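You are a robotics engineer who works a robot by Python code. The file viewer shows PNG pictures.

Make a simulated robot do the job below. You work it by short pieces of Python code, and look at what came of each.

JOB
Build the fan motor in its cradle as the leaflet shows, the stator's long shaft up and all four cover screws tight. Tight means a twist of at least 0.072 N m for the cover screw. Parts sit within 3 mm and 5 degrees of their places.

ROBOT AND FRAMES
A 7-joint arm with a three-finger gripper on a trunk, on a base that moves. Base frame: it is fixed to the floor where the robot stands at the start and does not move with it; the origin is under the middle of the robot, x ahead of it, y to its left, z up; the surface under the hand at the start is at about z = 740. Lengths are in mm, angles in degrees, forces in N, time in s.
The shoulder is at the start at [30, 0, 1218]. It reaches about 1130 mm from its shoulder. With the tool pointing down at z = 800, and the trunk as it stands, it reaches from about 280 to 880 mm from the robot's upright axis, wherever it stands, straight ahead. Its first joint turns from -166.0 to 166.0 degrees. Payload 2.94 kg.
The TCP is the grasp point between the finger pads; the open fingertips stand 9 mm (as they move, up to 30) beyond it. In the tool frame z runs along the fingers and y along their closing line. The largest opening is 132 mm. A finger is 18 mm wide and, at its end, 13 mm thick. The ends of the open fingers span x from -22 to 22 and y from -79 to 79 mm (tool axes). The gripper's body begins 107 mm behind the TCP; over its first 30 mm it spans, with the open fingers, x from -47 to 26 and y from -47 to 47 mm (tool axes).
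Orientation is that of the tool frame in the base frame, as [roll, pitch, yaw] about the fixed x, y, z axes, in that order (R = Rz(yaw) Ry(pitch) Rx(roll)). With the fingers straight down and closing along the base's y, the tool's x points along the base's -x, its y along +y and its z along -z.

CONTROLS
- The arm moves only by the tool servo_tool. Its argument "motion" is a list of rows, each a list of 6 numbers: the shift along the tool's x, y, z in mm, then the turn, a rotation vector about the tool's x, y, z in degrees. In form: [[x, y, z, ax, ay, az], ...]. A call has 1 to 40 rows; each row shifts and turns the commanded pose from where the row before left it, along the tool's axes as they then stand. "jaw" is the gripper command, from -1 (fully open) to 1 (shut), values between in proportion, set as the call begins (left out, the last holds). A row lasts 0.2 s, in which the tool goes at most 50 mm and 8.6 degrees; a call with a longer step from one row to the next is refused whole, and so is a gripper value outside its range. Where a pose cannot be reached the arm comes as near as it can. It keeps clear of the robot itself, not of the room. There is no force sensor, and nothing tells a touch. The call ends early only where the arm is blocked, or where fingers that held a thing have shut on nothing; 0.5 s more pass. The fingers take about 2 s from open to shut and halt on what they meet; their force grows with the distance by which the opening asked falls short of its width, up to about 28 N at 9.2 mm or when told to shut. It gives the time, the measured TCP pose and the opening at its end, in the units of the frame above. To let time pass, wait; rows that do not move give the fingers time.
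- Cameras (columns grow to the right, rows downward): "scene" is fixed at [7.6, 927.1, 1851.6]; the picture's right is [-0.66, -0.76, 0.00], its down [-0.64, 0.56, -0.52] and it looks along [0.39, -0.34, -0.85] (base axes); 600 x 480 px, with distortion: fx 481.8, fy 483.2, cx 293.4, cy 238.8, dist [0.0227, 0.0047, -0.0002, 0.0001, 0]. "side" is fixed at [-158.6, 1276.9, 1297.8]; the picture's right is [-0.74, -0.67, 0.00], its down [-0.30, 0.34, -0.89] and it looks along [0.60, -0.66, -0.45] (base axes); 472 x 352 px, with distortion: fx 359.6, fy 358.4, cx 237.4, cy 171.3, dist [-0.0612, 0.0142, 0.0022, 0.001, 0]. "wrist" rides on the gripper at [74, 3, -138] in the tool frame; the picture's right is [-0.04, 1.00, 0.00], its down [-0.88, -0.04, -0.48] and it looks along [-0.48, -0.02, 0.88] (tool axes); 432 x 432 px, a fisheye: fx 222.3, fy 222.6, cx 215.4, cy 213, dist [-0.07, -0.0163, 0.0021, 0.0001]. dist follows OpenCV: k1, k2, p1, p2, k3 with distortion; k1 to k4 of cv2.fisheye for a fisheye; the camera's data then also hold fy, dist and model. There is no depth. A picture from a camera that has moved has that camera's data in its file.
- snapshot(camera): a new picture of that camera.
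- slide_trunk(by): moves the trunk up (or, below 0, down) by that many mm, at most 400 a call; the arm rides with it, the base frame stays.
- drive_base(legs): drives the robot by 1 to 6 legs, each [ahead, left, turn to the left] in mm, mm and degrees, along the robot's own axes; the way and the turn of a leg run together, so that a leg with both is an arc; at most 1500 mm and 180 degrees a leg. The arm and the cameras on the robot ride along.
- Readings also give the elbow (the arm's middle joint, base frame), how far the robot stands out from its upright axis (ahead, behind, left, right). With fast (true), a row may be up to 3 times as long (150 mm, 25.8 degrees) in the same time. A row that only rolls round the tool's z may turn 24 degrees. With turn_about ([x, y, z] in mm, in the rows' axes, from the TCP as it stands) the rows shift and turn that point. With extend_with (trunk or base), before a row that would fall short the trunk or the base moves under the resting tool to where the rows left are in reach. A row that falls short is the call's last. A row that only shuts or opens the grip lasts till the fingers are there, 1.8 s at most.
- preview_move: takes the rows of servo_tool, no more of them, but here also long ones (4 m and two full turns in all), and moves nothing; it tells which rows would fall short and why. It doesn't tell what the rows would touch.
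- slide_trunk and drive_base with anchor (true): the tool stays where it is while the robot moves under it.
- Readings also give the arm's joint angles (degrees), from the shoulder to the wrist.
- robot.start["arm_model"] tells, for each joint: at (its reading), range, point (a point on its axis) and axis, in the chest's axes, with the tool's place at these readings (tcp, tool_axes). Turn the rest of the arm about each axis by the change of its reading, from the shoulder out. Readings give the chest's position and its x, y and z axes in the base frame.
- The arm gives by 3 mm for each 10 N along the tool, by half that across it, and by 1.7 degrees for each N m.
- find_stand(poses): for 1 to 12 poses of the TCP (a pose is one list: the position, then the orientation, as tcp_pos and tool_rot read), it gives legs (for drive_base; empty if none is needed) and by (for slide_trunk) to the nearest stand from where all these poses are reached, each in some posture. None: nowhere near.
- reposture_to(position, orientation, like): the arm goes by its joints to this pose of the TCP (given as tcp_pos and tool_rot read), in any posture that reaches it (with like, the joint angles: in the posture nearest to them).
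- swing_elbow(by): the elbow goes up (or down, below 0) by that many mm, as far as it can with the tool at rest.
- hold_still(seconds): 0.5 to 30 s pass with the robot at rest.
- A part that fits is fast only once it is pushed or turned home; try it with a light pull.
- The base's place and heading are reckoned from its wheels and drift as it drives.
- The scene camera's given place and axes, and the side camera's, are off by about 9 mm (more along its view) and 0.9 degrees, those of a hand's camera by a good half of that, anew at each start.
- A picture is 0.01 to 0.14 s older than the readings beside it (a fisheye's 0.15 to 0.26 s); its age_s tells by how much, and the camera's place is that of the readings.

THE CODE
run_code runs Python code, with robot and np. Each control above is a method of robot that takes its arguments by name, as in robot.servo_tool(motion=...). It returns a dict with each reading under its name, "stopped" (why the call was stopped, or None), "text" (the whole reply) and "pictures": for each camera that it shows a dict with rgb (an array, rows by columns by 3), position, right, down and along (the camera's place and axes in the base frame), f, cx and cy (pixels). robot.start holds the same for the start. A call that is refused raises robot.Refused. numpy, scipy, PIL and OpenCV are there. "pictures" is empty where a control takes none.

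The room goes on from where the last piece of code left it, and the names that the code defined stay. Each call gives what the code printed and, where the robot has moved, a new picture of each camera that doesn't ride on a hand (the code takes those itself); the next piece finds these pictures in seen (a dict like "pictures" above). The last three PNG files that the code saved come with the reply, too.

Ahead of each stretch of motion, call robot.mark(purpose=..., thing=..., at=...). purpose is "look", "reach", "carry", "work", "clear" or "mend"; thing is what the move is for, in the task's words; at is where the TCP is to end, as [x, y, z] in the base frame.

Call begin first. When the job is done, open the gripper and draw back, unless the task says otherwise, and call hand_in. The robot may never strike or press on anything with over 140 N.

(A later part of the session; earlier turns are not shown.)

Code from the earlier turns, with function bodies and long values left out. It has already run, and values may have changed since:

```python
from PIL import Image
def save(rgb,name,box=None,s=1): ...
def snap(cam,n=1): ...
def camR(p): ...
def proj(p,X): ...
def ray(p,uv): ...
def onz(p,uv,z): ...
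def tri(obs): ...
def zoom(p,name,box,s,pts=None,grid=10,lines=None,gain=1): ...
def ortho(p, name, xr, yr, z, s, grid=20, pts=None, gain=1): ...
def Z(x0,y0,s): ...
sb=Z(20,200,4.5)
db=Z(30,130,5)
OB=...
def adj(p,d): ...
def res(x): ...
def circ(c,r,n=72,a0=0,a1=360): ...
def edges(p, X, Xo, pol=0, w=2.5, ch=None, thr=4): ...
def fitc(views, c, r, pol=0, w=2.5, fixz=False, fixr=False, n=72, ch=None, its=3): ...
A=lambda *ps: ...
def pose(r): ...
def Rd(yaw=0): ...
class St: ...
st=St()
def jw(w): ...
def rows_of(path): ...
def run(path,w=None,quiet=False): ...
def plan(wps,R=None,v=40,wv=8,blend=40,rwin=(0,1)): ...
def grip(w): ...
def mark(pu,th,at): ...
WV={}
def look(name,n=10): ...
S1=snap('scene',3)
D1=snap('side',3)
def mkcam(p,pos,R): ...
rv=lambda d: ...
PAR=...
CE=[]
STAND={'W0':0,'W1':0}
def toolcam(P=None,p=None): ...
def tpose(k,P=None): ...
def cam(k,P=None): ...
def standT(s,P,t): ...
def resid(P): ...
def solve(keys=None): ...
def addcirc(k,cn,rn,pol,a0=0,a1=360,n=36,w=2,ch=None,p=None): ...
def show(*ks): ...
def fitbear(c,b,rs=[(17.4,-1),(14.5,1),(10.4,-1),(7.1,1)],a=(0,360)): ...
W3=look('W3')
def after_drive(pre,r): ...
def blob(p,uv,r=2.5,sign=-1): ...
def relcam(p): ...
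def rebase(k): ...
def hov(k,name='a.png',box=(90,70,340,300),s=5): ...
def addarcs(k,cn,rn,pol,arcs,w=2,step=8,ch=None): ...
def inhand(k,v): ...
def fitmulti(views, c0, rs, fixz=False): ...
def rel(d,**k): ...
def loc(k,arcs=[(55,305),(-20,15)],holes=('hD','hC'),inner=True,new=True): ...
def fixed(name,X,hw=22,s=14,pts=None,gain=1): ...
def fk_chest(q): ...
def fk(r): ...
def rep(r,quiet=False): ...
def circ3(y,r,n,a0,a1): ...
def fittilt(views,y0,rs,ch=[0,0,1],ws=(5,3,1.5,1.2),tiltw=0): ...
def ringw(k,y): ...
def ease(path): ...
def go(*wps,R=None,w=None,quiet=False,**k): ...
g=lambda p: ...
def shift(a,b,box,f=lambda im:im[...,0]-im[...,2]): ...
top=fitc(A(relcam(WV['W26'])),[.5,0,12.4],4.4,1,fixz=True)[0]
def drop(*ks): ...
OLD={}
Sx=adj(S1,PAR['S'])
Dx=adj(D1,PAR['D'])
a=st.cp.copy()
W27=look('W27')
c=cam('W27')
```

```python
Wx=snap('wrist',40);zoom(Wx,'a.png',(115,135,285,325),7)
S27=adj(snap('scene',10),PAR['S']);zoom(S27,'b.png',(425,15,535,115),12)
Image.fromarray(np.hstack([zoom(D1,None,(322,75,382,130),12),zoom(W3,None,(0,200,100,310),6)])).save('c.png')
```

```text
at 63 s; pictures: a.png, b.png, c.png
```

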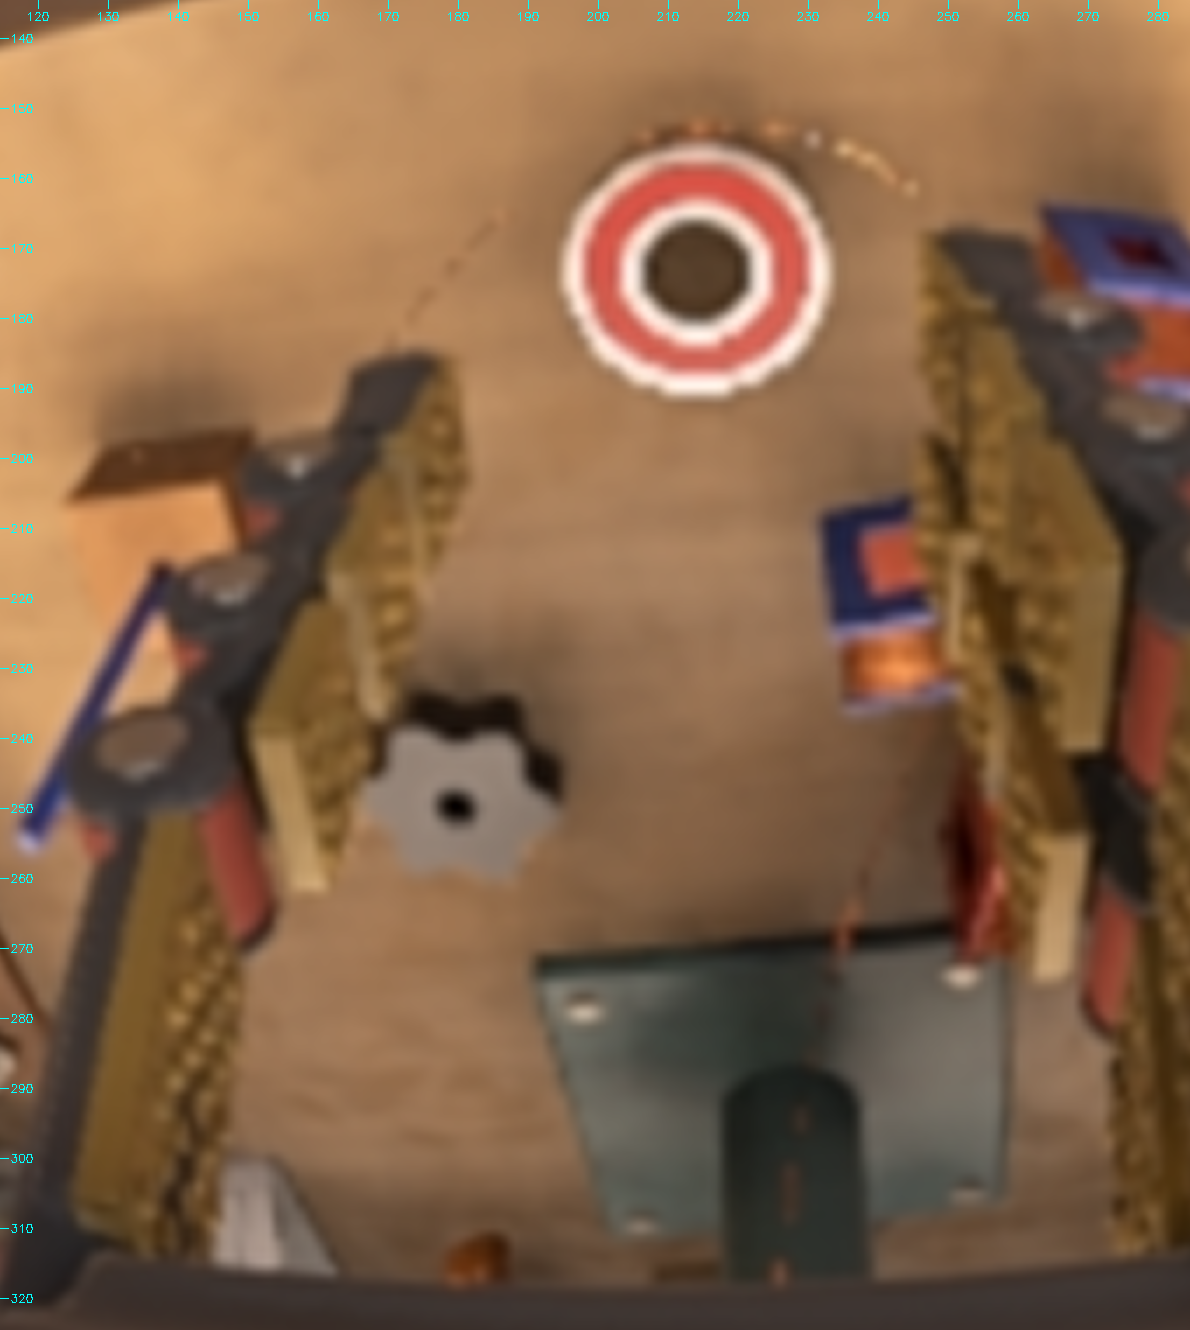

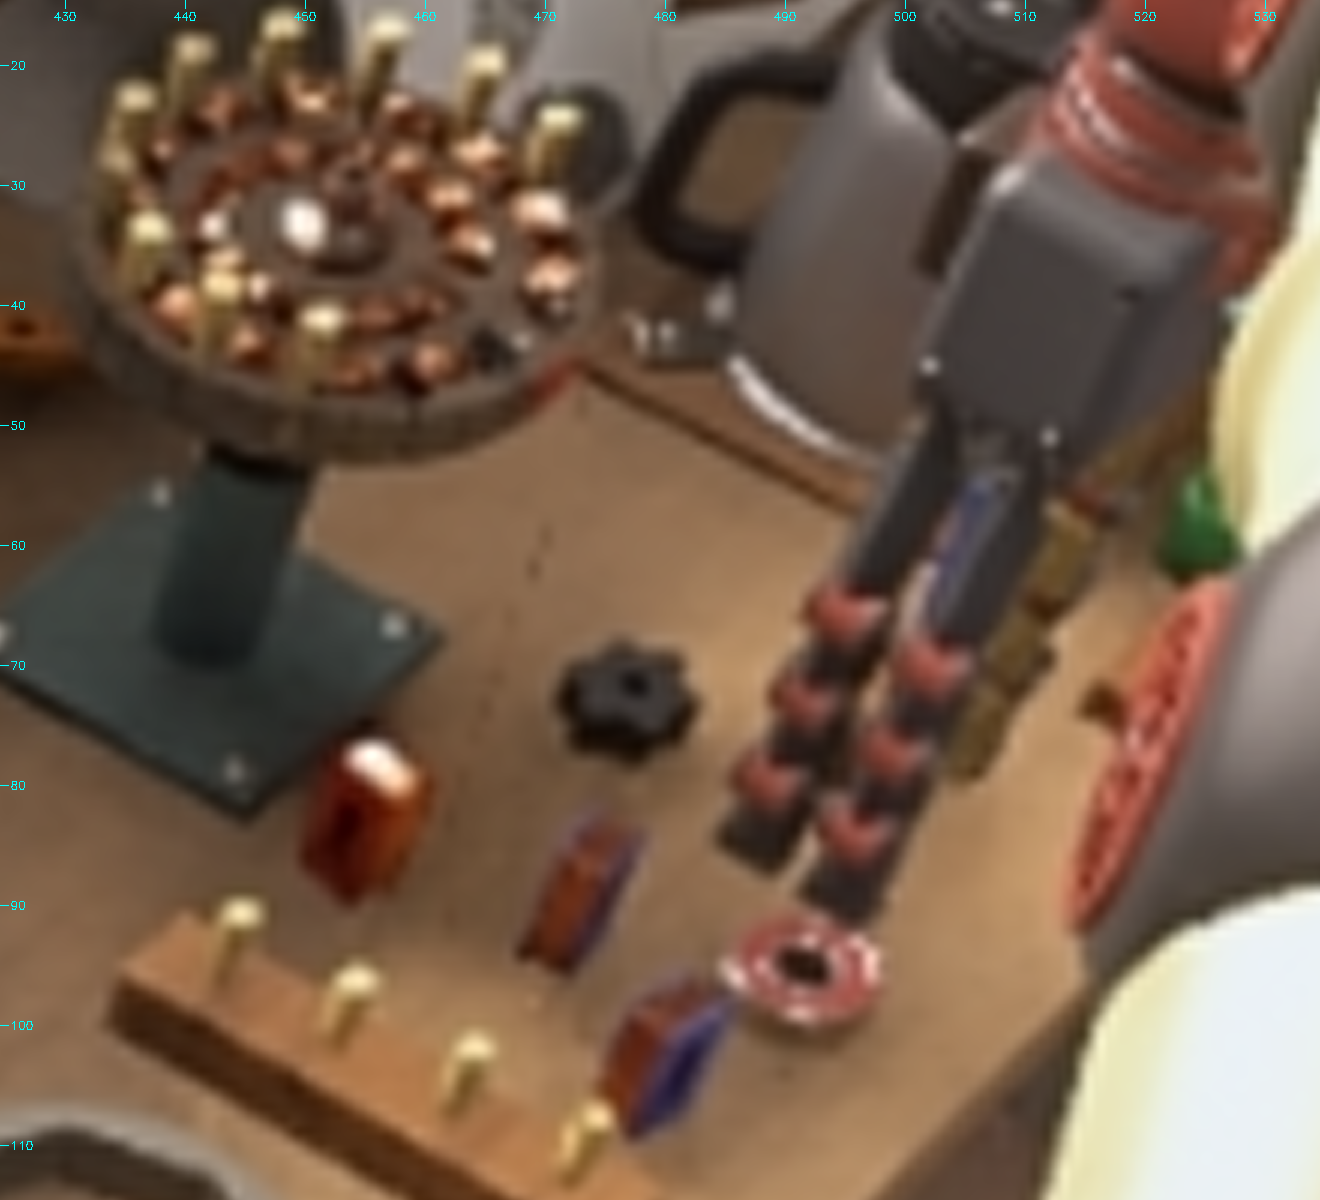

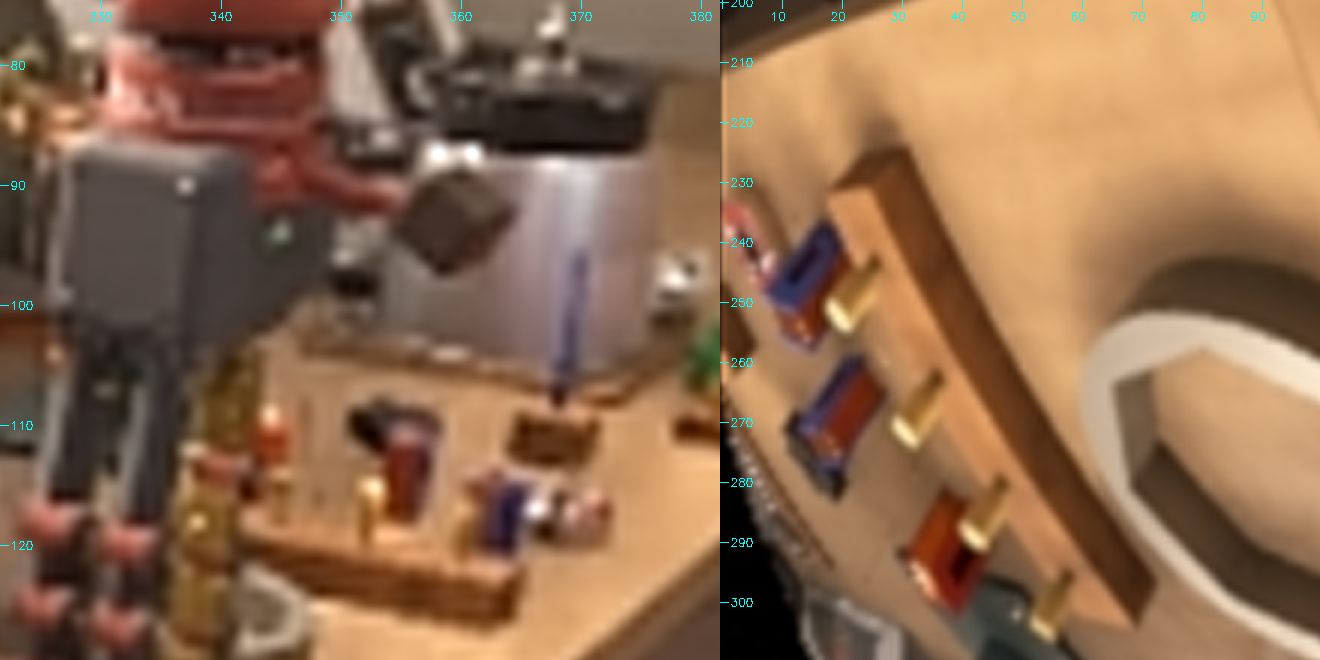

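```python
OB['red']['W27']=blob(W27,(214,173),10)
zz=Z(0,0,3);OB['dotb4']['W27']=zz(1259,571);OB['dotb3']['W27']=zz(1227,698)
solve(['V_W27','X_red']);show('V_W27','X_red');c=cam('W27');t,R=tpose('W27')
print('coilB',onz(c,(232,208),738),onz(c,(245,205.5),738),'coilA',onz(c,(263.5,164),738),onz(c,(263.5,171),738),'block',onz(c,(150.5,196),738))
o=fitbear(c,PAR['X_red'],[(20,-1),(17,1),(11.5,-1),(8,1)]);b=o[:,:3].mean(0)
d=b-[.5,.15,-24.5]-t;print(d)
```

```text
cost 279.4916545384251 2104
V_W27 [ 1.85 -4.22 -0.99  0.01 -0.01  0.1 ] +- [0.65 0.85 0.89 0.13 0.15 0.1 ]
X_red [ 468.53 -364.87  749.  ] +- [0.68 0.86 0.76]
coilB [ 516.61 -345.6   738.  ] [ 513.79 -330.    738.  ] coilA [ 462.44 -309.72  738.  ] [ 470.75 -309.45  738.  ] block [ 496.43 -442.7   738.  ]
[ 468.79 -364.83  749.     20.13] 0.11
[ 468.44 -364.87  749.     17.06] 0.11
[ 468.83 -364.92  749.     11.55] 0.1
[ 468.59 -364.9   749.      8.18] 0.1
[ -1.69   0.19 -55.51]
at 63 s; pictures: none, as the robot has not moved
```

```python
RRed=[(x[3],s) for x,s in zip(o,(-1,1,-1,1))]
rel(d+[0,0,.5],v=22)
W28=look('W28');c=relcam(W28);zoom(c,'a.png',(140,130,300,290),6)
print(fitmulti([(c,0,360)],[.5,0,-25],RRed))
```

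```text
t 64.5 cmd [ 466.31 -360.81  774.99] w 55.1 | tcp-cmd [-0.01  3.71 -0.49] fk-cmd [-0.75  0.12 -1.96] rot-cmd [0.2 0.  0.1] chest [63.0, 363.9, 1216.3] 
[  0.36  -0.87 -26.38  -0.13]
at 65 s; pictures: scene, side, a.png
```

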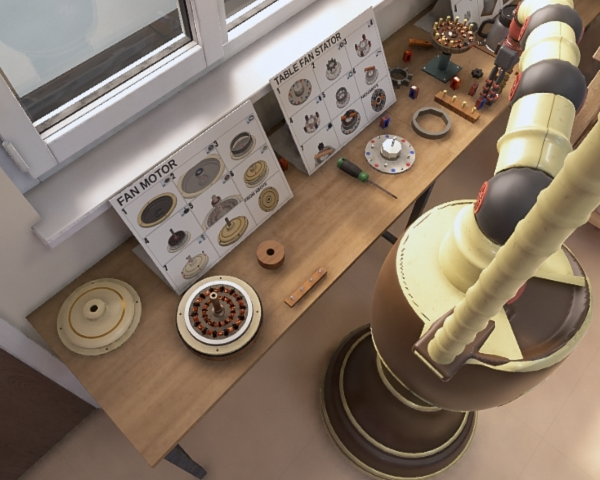

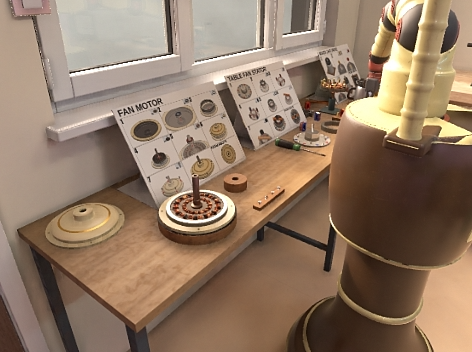

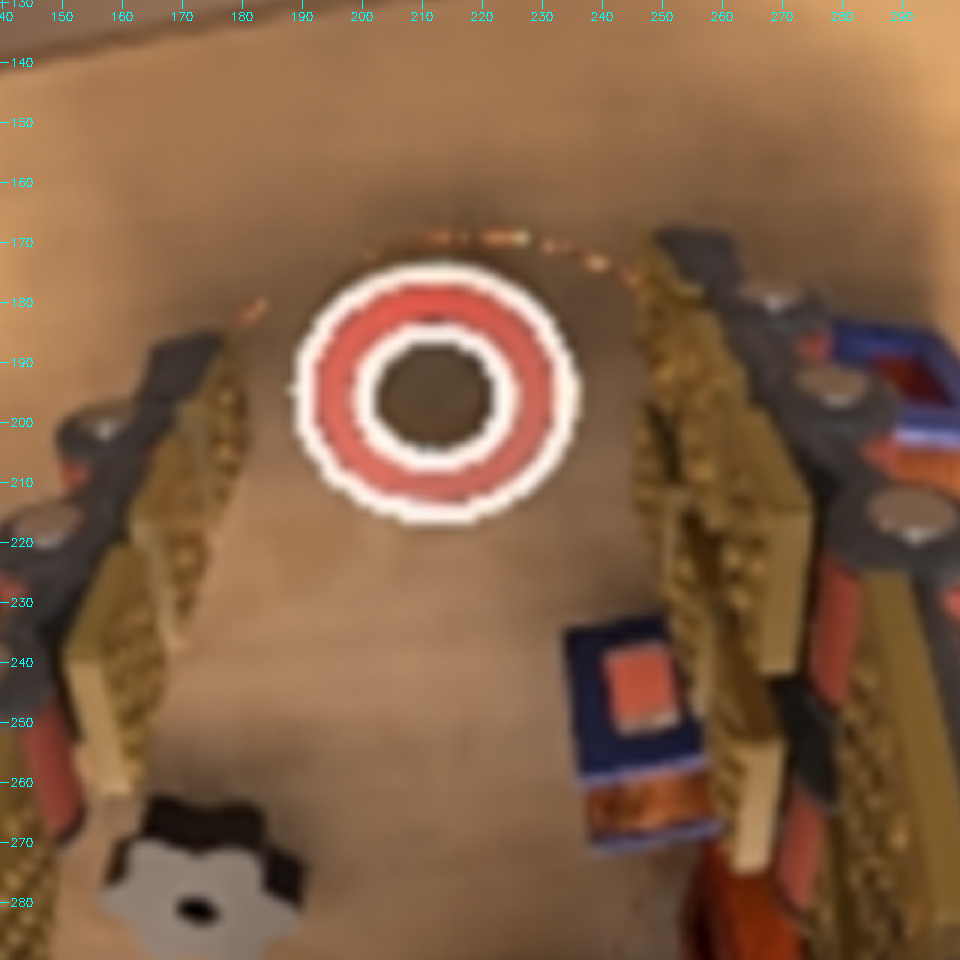

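```python
grip(0);assert 36<st.r['gripper_width']<42
mark('carry','red bearing',[450,757,830])
go([466.3,-360.8,930],[450.3,757.8,965],[450.3,757.8,921],v=46,blend=45)
c=loc('W29',arcs=[(65,295)],inner=False)
hov('W29','a.png',(120,70,310,260),6);fixed('b.png',[450,753,850],44,8)
```

```text
t 66.0 cmd [ 466.31 -360.81  774.99] w 38.9 | tcp-cmd [ 0.09  4.01 -0.89] fk-cmd [-0.43  0.24 -2.18] rot-cmd [ 0.2 -0.  -0. ] chest [62.9, 363.9, 1216.3] 
t 73.3 cmd [450.3 757.8 921. ] w 38.9 | tcp-cmd [-1.2  2.4  0.4] fk-cmd [-4.17  0.38  5.3 ] rot-cmd [ 0.1 -0.1  0. ] chest [62.0, 376.4, 1221.1] 
cost 282.3569702755498 2148
cost 282.06200216654645 2148
W29 V [-0.29 -2.59  1.44  0.18 -0.12  0.03] tool [450.01 755.21 922.44]
at 73 s; pictures: scene, side, a.png, b.png
```

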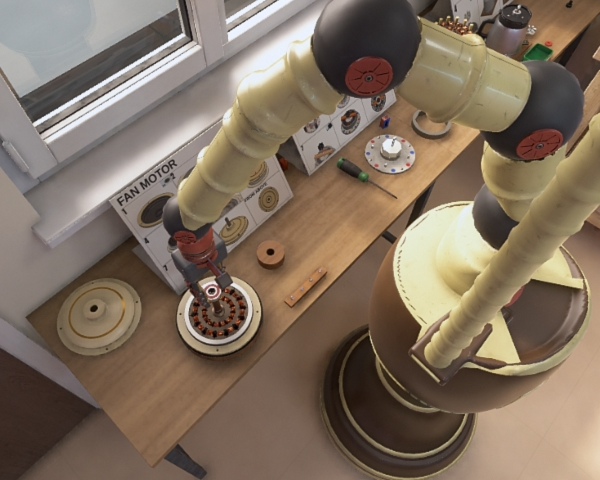

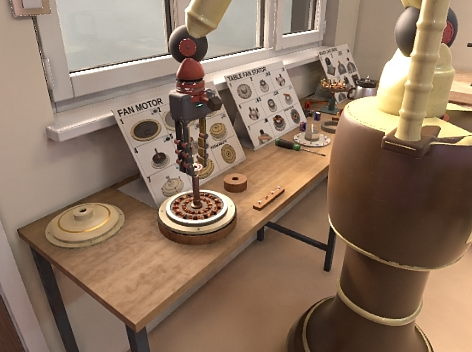

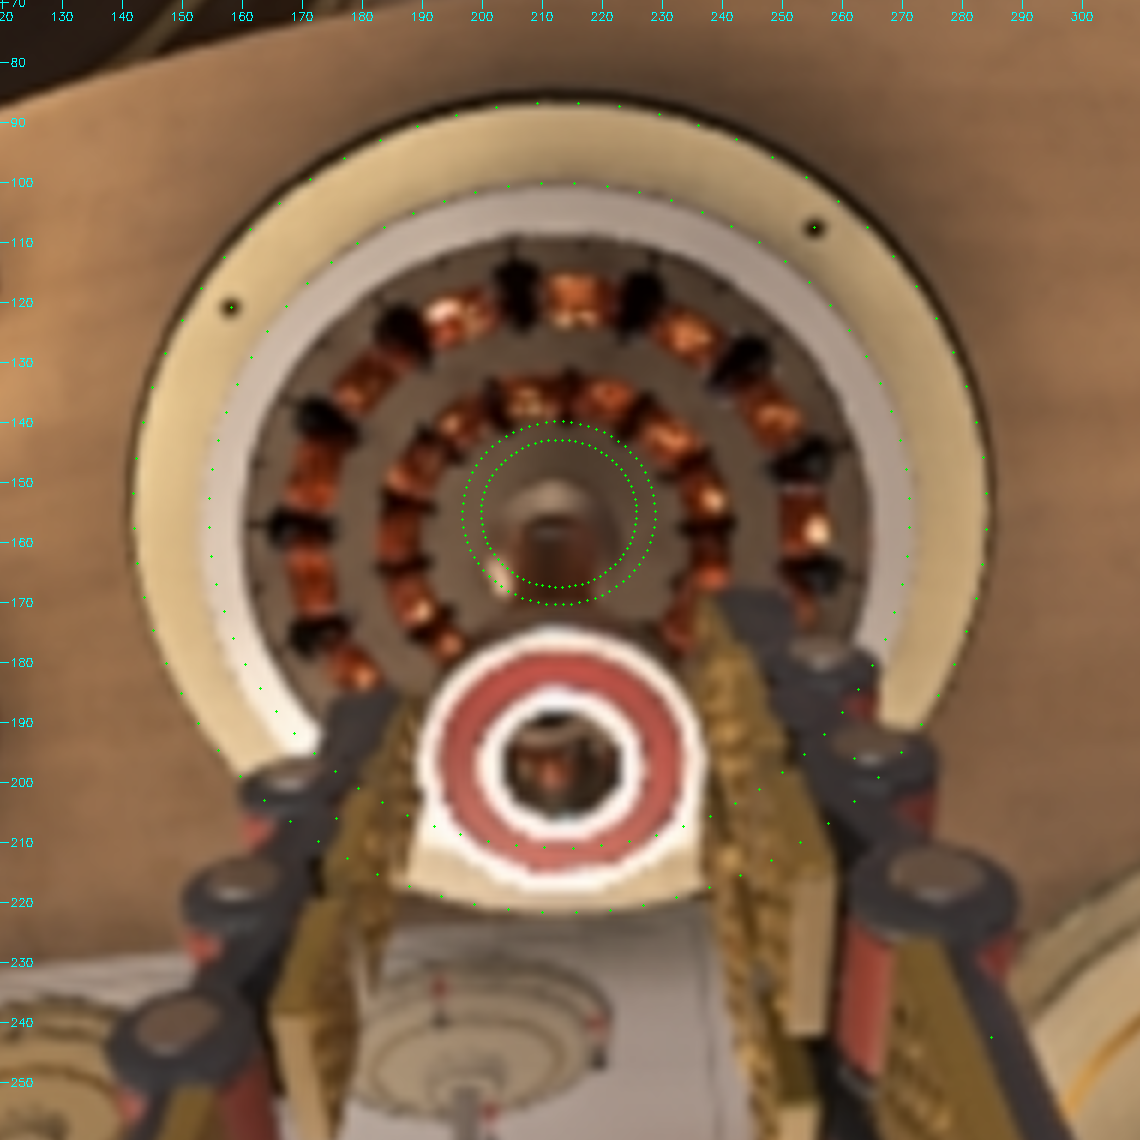

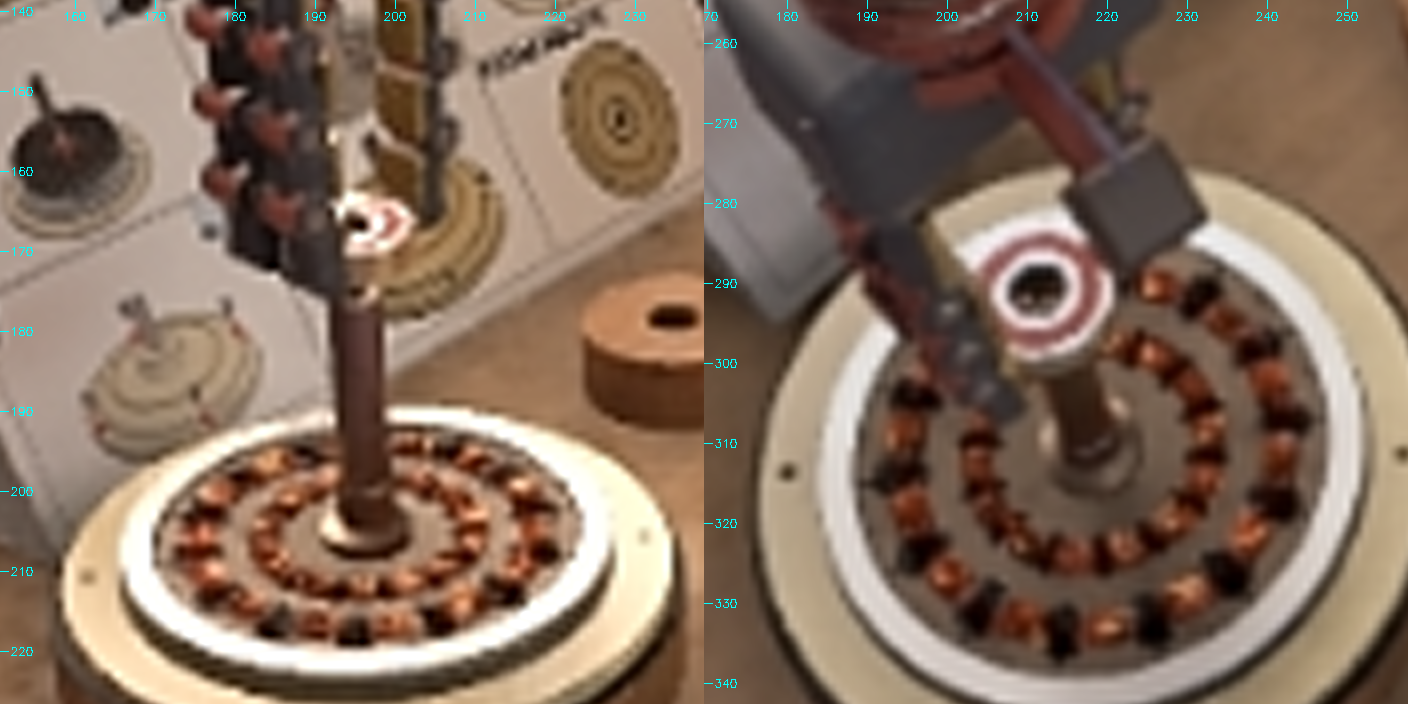

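```python
W29=WV['W29'];br=fitmulti([(relcam(W29),0,360)],[.5,0,-26],RRed[1:]);print(br);b=inhand('W29',br[:3]);print('bearing',b)
u=blob(S27,(213,295.5),2.6);print(u,'shaft by scene',onz(S27,u,873.8))
print('bearing by scene',fitmulti([(st.S,130,410)],b,RRed[1:],fixz=True))
c=cam('W29');c['rgb']=snap('wrist',30)['rgb'];T=np.array([450.2,753.4,873.8])
zoom(c,'a.png',(195,175,231,211),25,proj(c,circ(T,8.1,24)),gain=1.5)
print(fitc([(c,-40,40)],T,8.1,-1,fixz=True,fixr=True,w=1.5,n=16)[:2])
```

```text
[  0.39   0.07 -23.69  -0.1 ]
bearing [450.45 755.36 898.75]
[213.07 295.04] shaft by scene [450.53 752.74 873.8 ]
bearing by scene [449.92 753.95 898.75   0.17]
(array([450.54, 751.74, 873.8 ,   8.1 ]), np.float64(0.08479324277682751))
at 73 s; pictures: a.png
```

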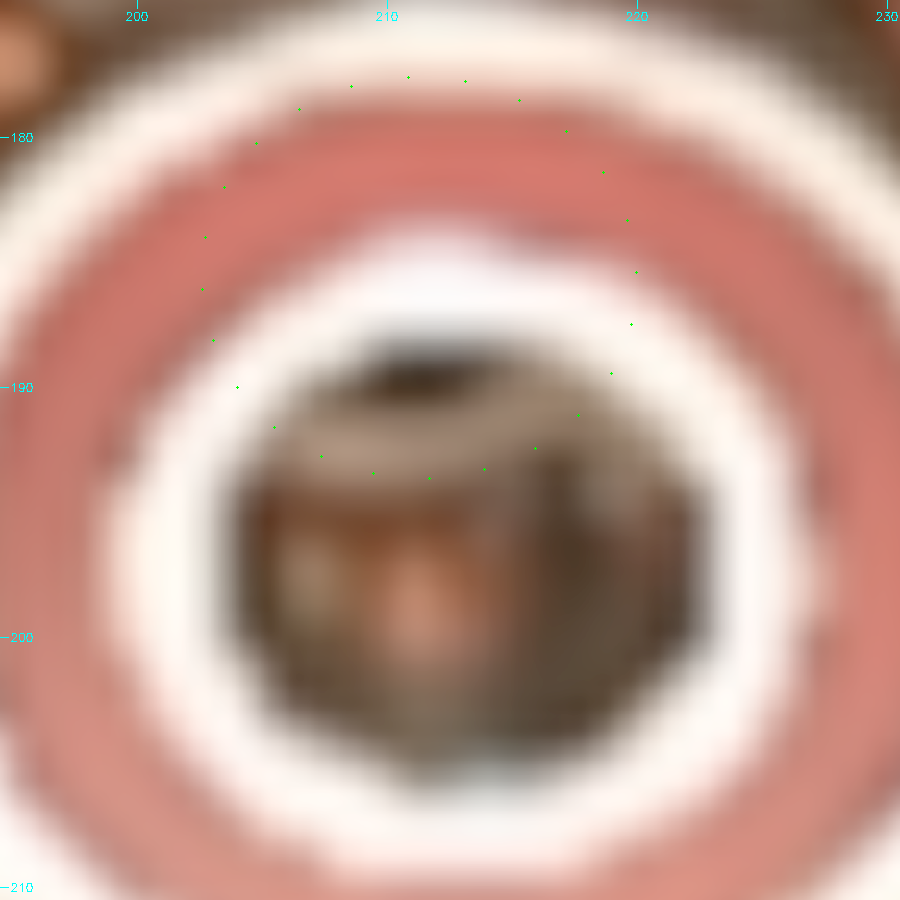

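```python
rel([0,-1.3,-8],v=7)
c=loc('W30',arcs=[(65,295)],inner=False);W30=WV['W30']
br=fitmulti([(relcam(W30),0,360)],[.5,0,-24],RRed[1:]);print(br);b=inhand('W30',br[:3]);print('bearing',b)
fixed('b.png',[450,753,870],30,10)
print('bearing by scene',fitmulti([(st.S,130,410)],b,RRed[1:],fixz=True))
c['rgb']=snap('wrist',30)['rgb'];T=np.array([450.5,752.9,873.8])
zoom(c,'a.png',(195,175,231,211),20,proj(c,np.vstack([circ(T,8.1,24),circ(T,4.4,12)])),gain=1.5)
```

```text
t 74.2 cmd [450.3 756.5 913. ] w 38.9 | tcp-cmd [-0.8  1.8  2.1] fk-cmd [-4.5  -1.26  5.56] rot-cmd [-0.  0. -0.] chest [62.0, 376.5, 1221.1] 
cost 315.28822200485683 2192
cost 285.764150769258 2192
W30 V [-0.05 -4.48  3.14  0.03 -0.04  0.02] tool [450.25 752.02 916.14]
[  0.4    0.06 -23.71  -0.08]
bearing [450.66 752.09 892.43]
bearing by scene [449.31 751.84 892.43   0.19]
at 74 s; pictures: scene, side, b.png, a.png
```

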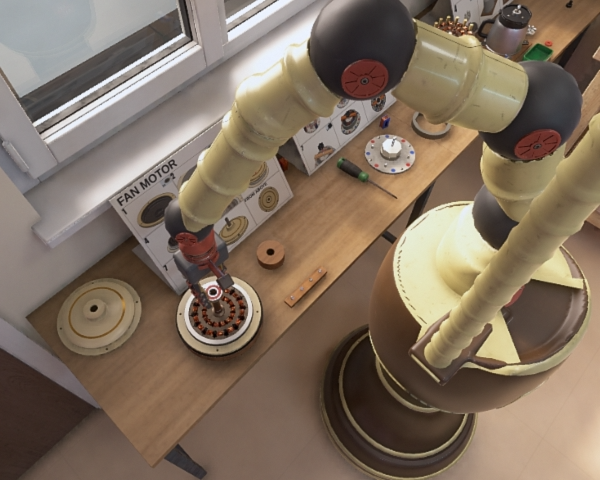

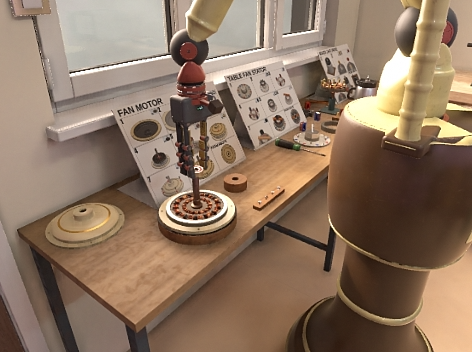

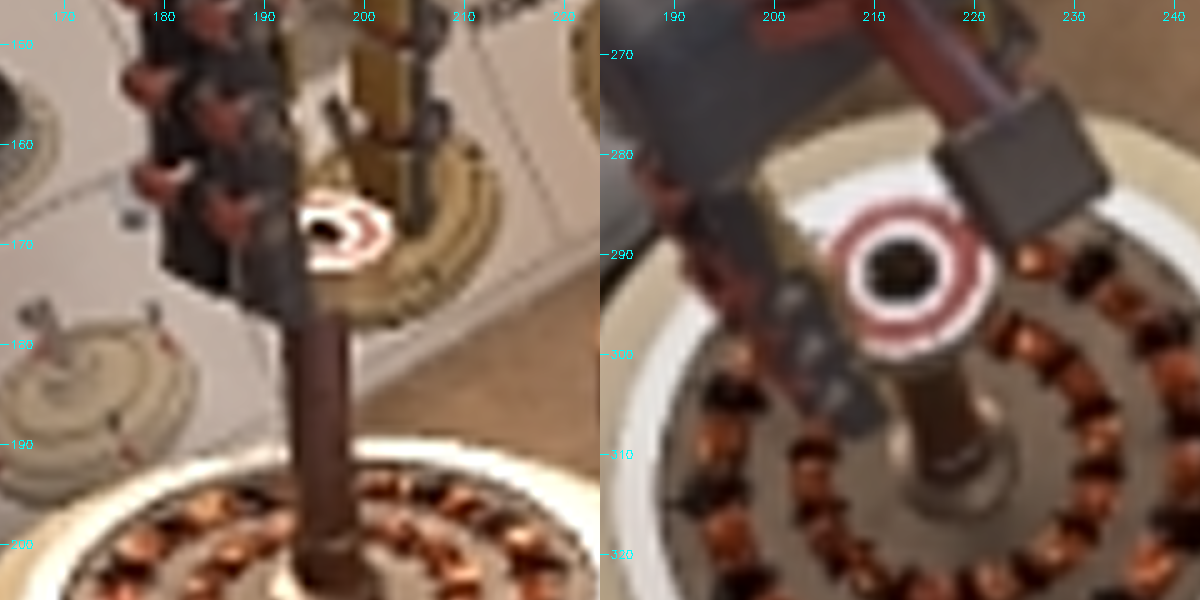

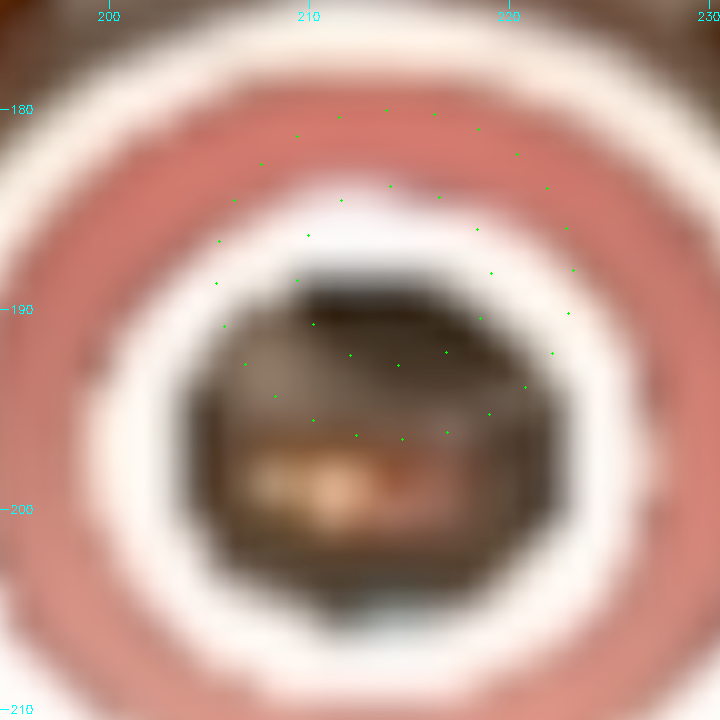

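```python
def go(*wps,R=None,w=None,quiet=False,settle=1,**k):
    p=ease(plan(wps,R,**k));return run(p+[p[-1]]*settle,w,quiet)
e0=st.e[2];a=st.cp.copy()
go(a+[-.1,.8,-2],a+[-.1,.8,-11],v=5,blend=1)
c=loc('W31',arcs=[(65,295)],inner=False);W31=WV['W31']
br=fitmulti([(relcam(W31),0,360)],[.5,0,-24],RRed[1:3]);print(br);b=inhand('W31',br[:3]);print('bearing',b)
zoom(c,'a.png',(180,160,246,226),12,gain=1.5)
```

```text
t 75.7 cmd [450.2 757.3 902. ] w 38.9 | tcp-cmd [-0.8  1.2  1.8] fk-cmd [-3.97 -0.83  5.03] rot-cmd [ 0.1 -0.1  0. ] chest [62.3, 376.5, 1221.1] 
cost 287.7071379385603 2236
cost 287.61380514402356 2236
W31 V [-0.74 -4.56  1.5   0.1  -0.1   0.02] tool [449.46 752.74 903.5 ]
[  0.41   0.04 -23.63  -0.07]
bearing [449.91 752.82 879.87]
at 76 s; pictures: scene, side, a.png
```

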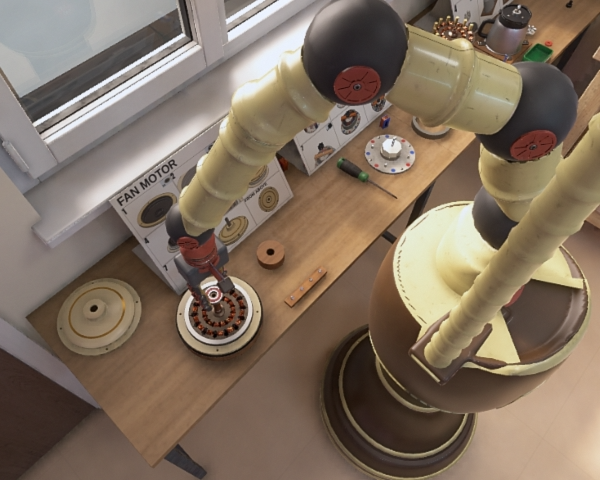

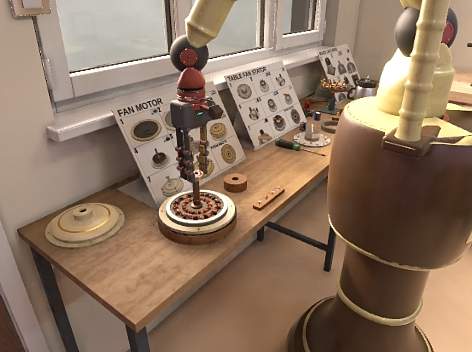

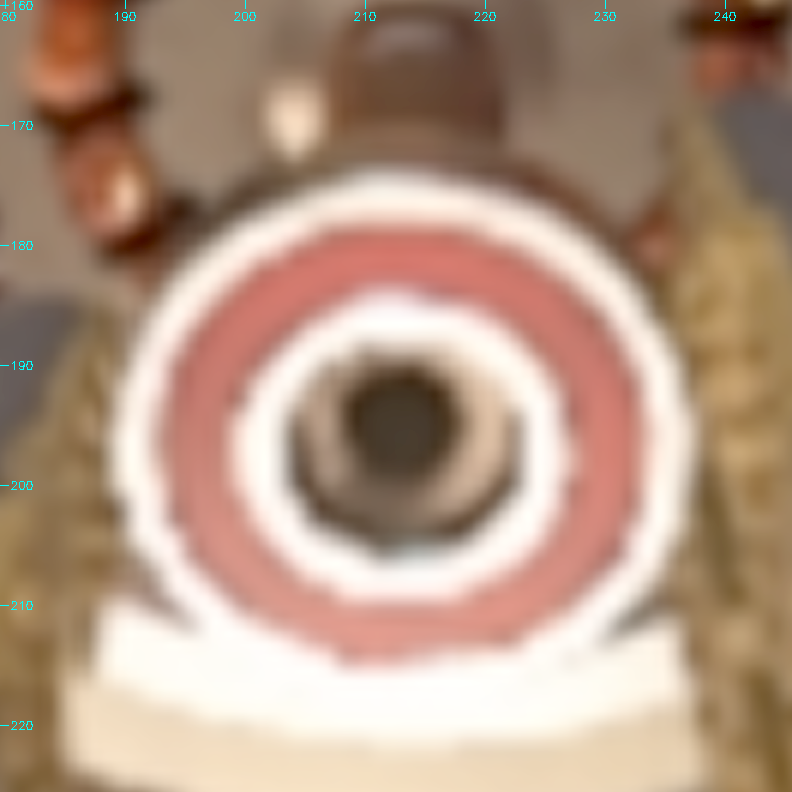

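```python
rel([.5,.1,-72],v=18,settle=0)
print(st.r['tcp_pos'])
c=loc('W32',arcs=[(65,295)],inner=False);W32=WV['W32']
br=fitmulti([(relcam(W32),70,290)],[.5,0,-24],RRed[1:3]);print(br);b=inhand('W32',br[:3]);print('bearing',b)
zoom(c,'a.png',(170,150,260,270),8,gain=1.3);fixed('b.png',[450,753,800],24,13)
```

```text
t 77.4 cmd [450.7 757.4 830. ] w 38.9 | tcp-cmd [-0.7  1.6  8.4] fk-cmd [-2.5  -1.54 11.06] rot-cmd [-0.3 -0.2 -0. ] chest [62.5, 372.5, 1220.2] 
[450.0, 759.0, 838.4]
cost 292.7354976283078 2279
cost 292.446117906714 2280
W32 V [-0.75 -4.24  9.57 -0.25 -0.22  0.01] tool [449.95 753.16 839.57]
[  0.64   0.02 -23.15  -0.16]
bearing [450.68 753.08 816.43]
at 77 s; pictures: scene, side, a.png, b.png
```

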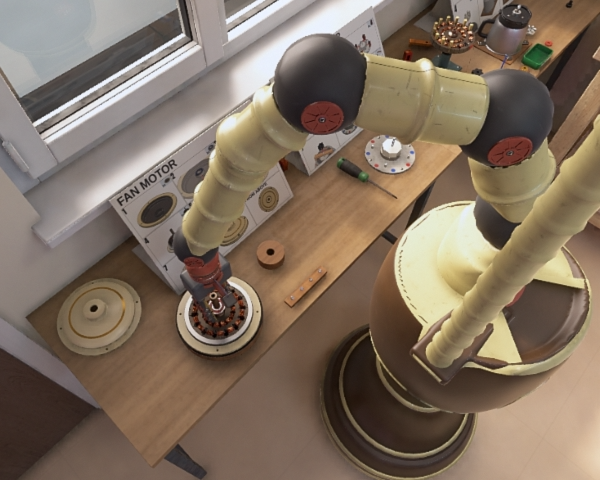

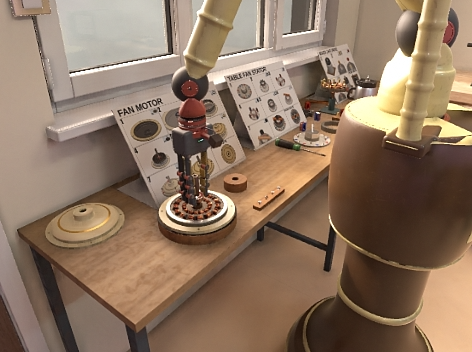

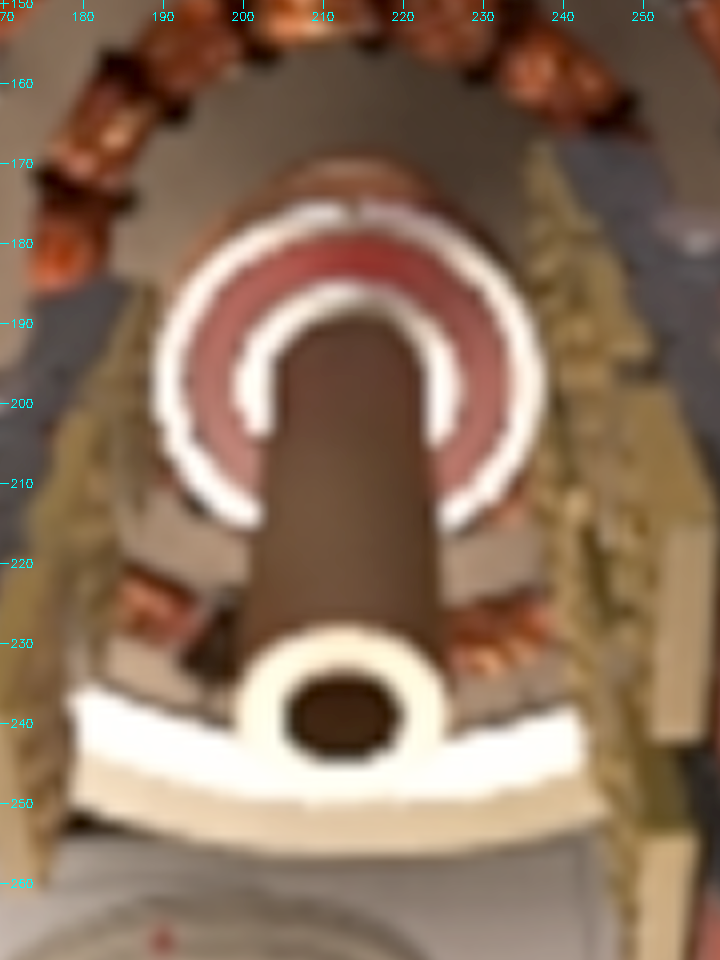

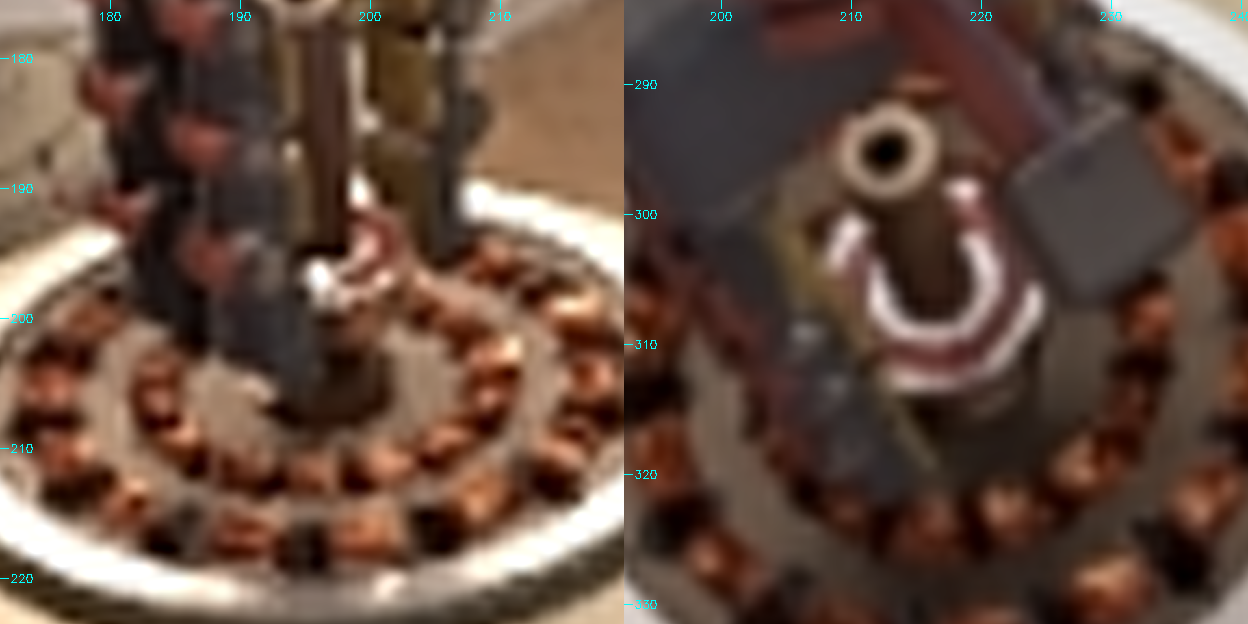

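```python
sh=PAR['X_shaft'];ims=[]
pts=np.vstack([circ(sh-[0,0,69.4],9.5,16),circ(sh-[0,0,85],9.5,16),circ(sh-[0,0,50],8.1,16)])
for k in('W17','W6'):
    c=cam(k);u=proj(c,sh-[0,0,72]).astype(int);ims.append(zoom(c,None,(u[0]-22,u[1]-22,u[0]+22,u[1]+22),15,proj(c,pts),gain=1.5))
Image.fromarray(np.hstack(ims)).save('a.png')
ims=[];cv=PAR['X_cov']
pts=np.vstack([circ(cv,24.7,24),circ(cv-[0,0,15],24.7,12,120,300),circ([cv[0],cv[1],PAR['X_c2'][2]],99.6,48),circ([cv[0],cv[1],PAR['X_c2'][2]-4],99.6,24,120,300)])
for c,hw,s in((cam('W17'),55,6),(cam('D'),44,7.5)):
    u=proj(c,cv-[0,0,30]).astype(int);ims.append(zoom(c,None,(u[0]-hw,u[1]-hw,u[0]+hw,u[1]+hw),s,proj(c,pts)))
Image.fromarray(np.hstack(ims)).save('b.png');show('X_cov','X_c1','X_c2','X_c3','X_hA','X_hB','X_hC','X_hD')
```

```text
X_cov [650.93 965.87 784.88] +- None
X_c1 [ 682.3  1051.12  743.94] +- None
X_c2 [565.87 996.94 743.96] +- None
X_c3 [620.68 880.66 743.92] +- None
X_hA [520.06 694.72 775.1 ] +- None
X_hB [508.82 822.69 775.15] +- None
X_hC [380.51 811.49 775.14] +- None
X_hD [391.82 683.48 775.14] +- None
at 77 s; pictures: a.png, b.png
```

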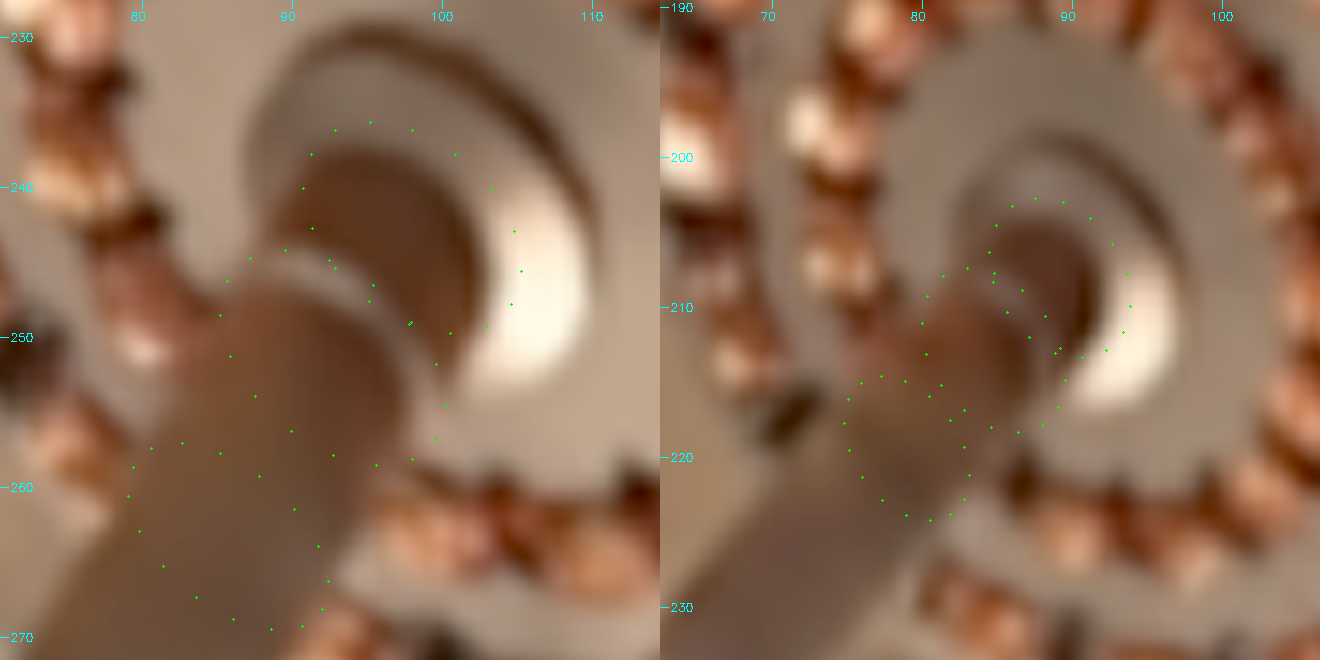

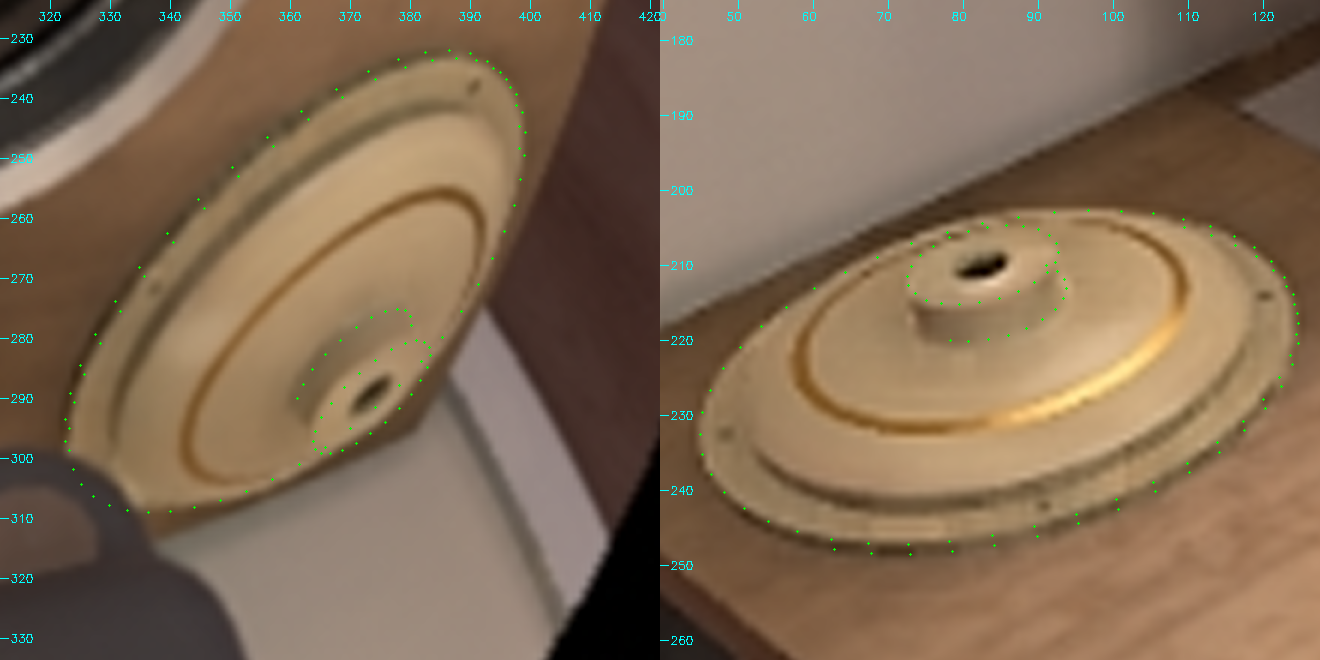

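```python
drop('W29','W30','W32');st.last='W31'
Sc,Dc=cam('S'),cam('D')
Image.fromarray(np.hstack([zoom(Sc,None,(10,190,110,290),7),zoom(Dc,None,(20,90,120,190),7)])).save('a.png')
print(tri([(Sc,sb(143,218)),(Dc,db(135,57))]),tri([(Sc,sb(133,200)),(Dc,db(128,22))]),'table back corner',onz(Sc,sb(27,527),740))
path=plan([[450,757,950],[520,930,950],[651,970,880],[651,970,805]],Rd(20),v=50,blend=60)
print(robot.preview_move(motion=rows_of(path))['text'])
```

```text
(array([733.56, 957.19, 950.26]), [array([-1.59,  0.01]), array([1.26, 0.26])]) (array([730.98, 956.32, 969.34]), [array([-2.28,  0.02]), array([1.8 , 0.38])]) table back corner [ 766.45 1099.17  740.  ]
every row is in reach
at 77 s; pictures: scene, side, a.png
```

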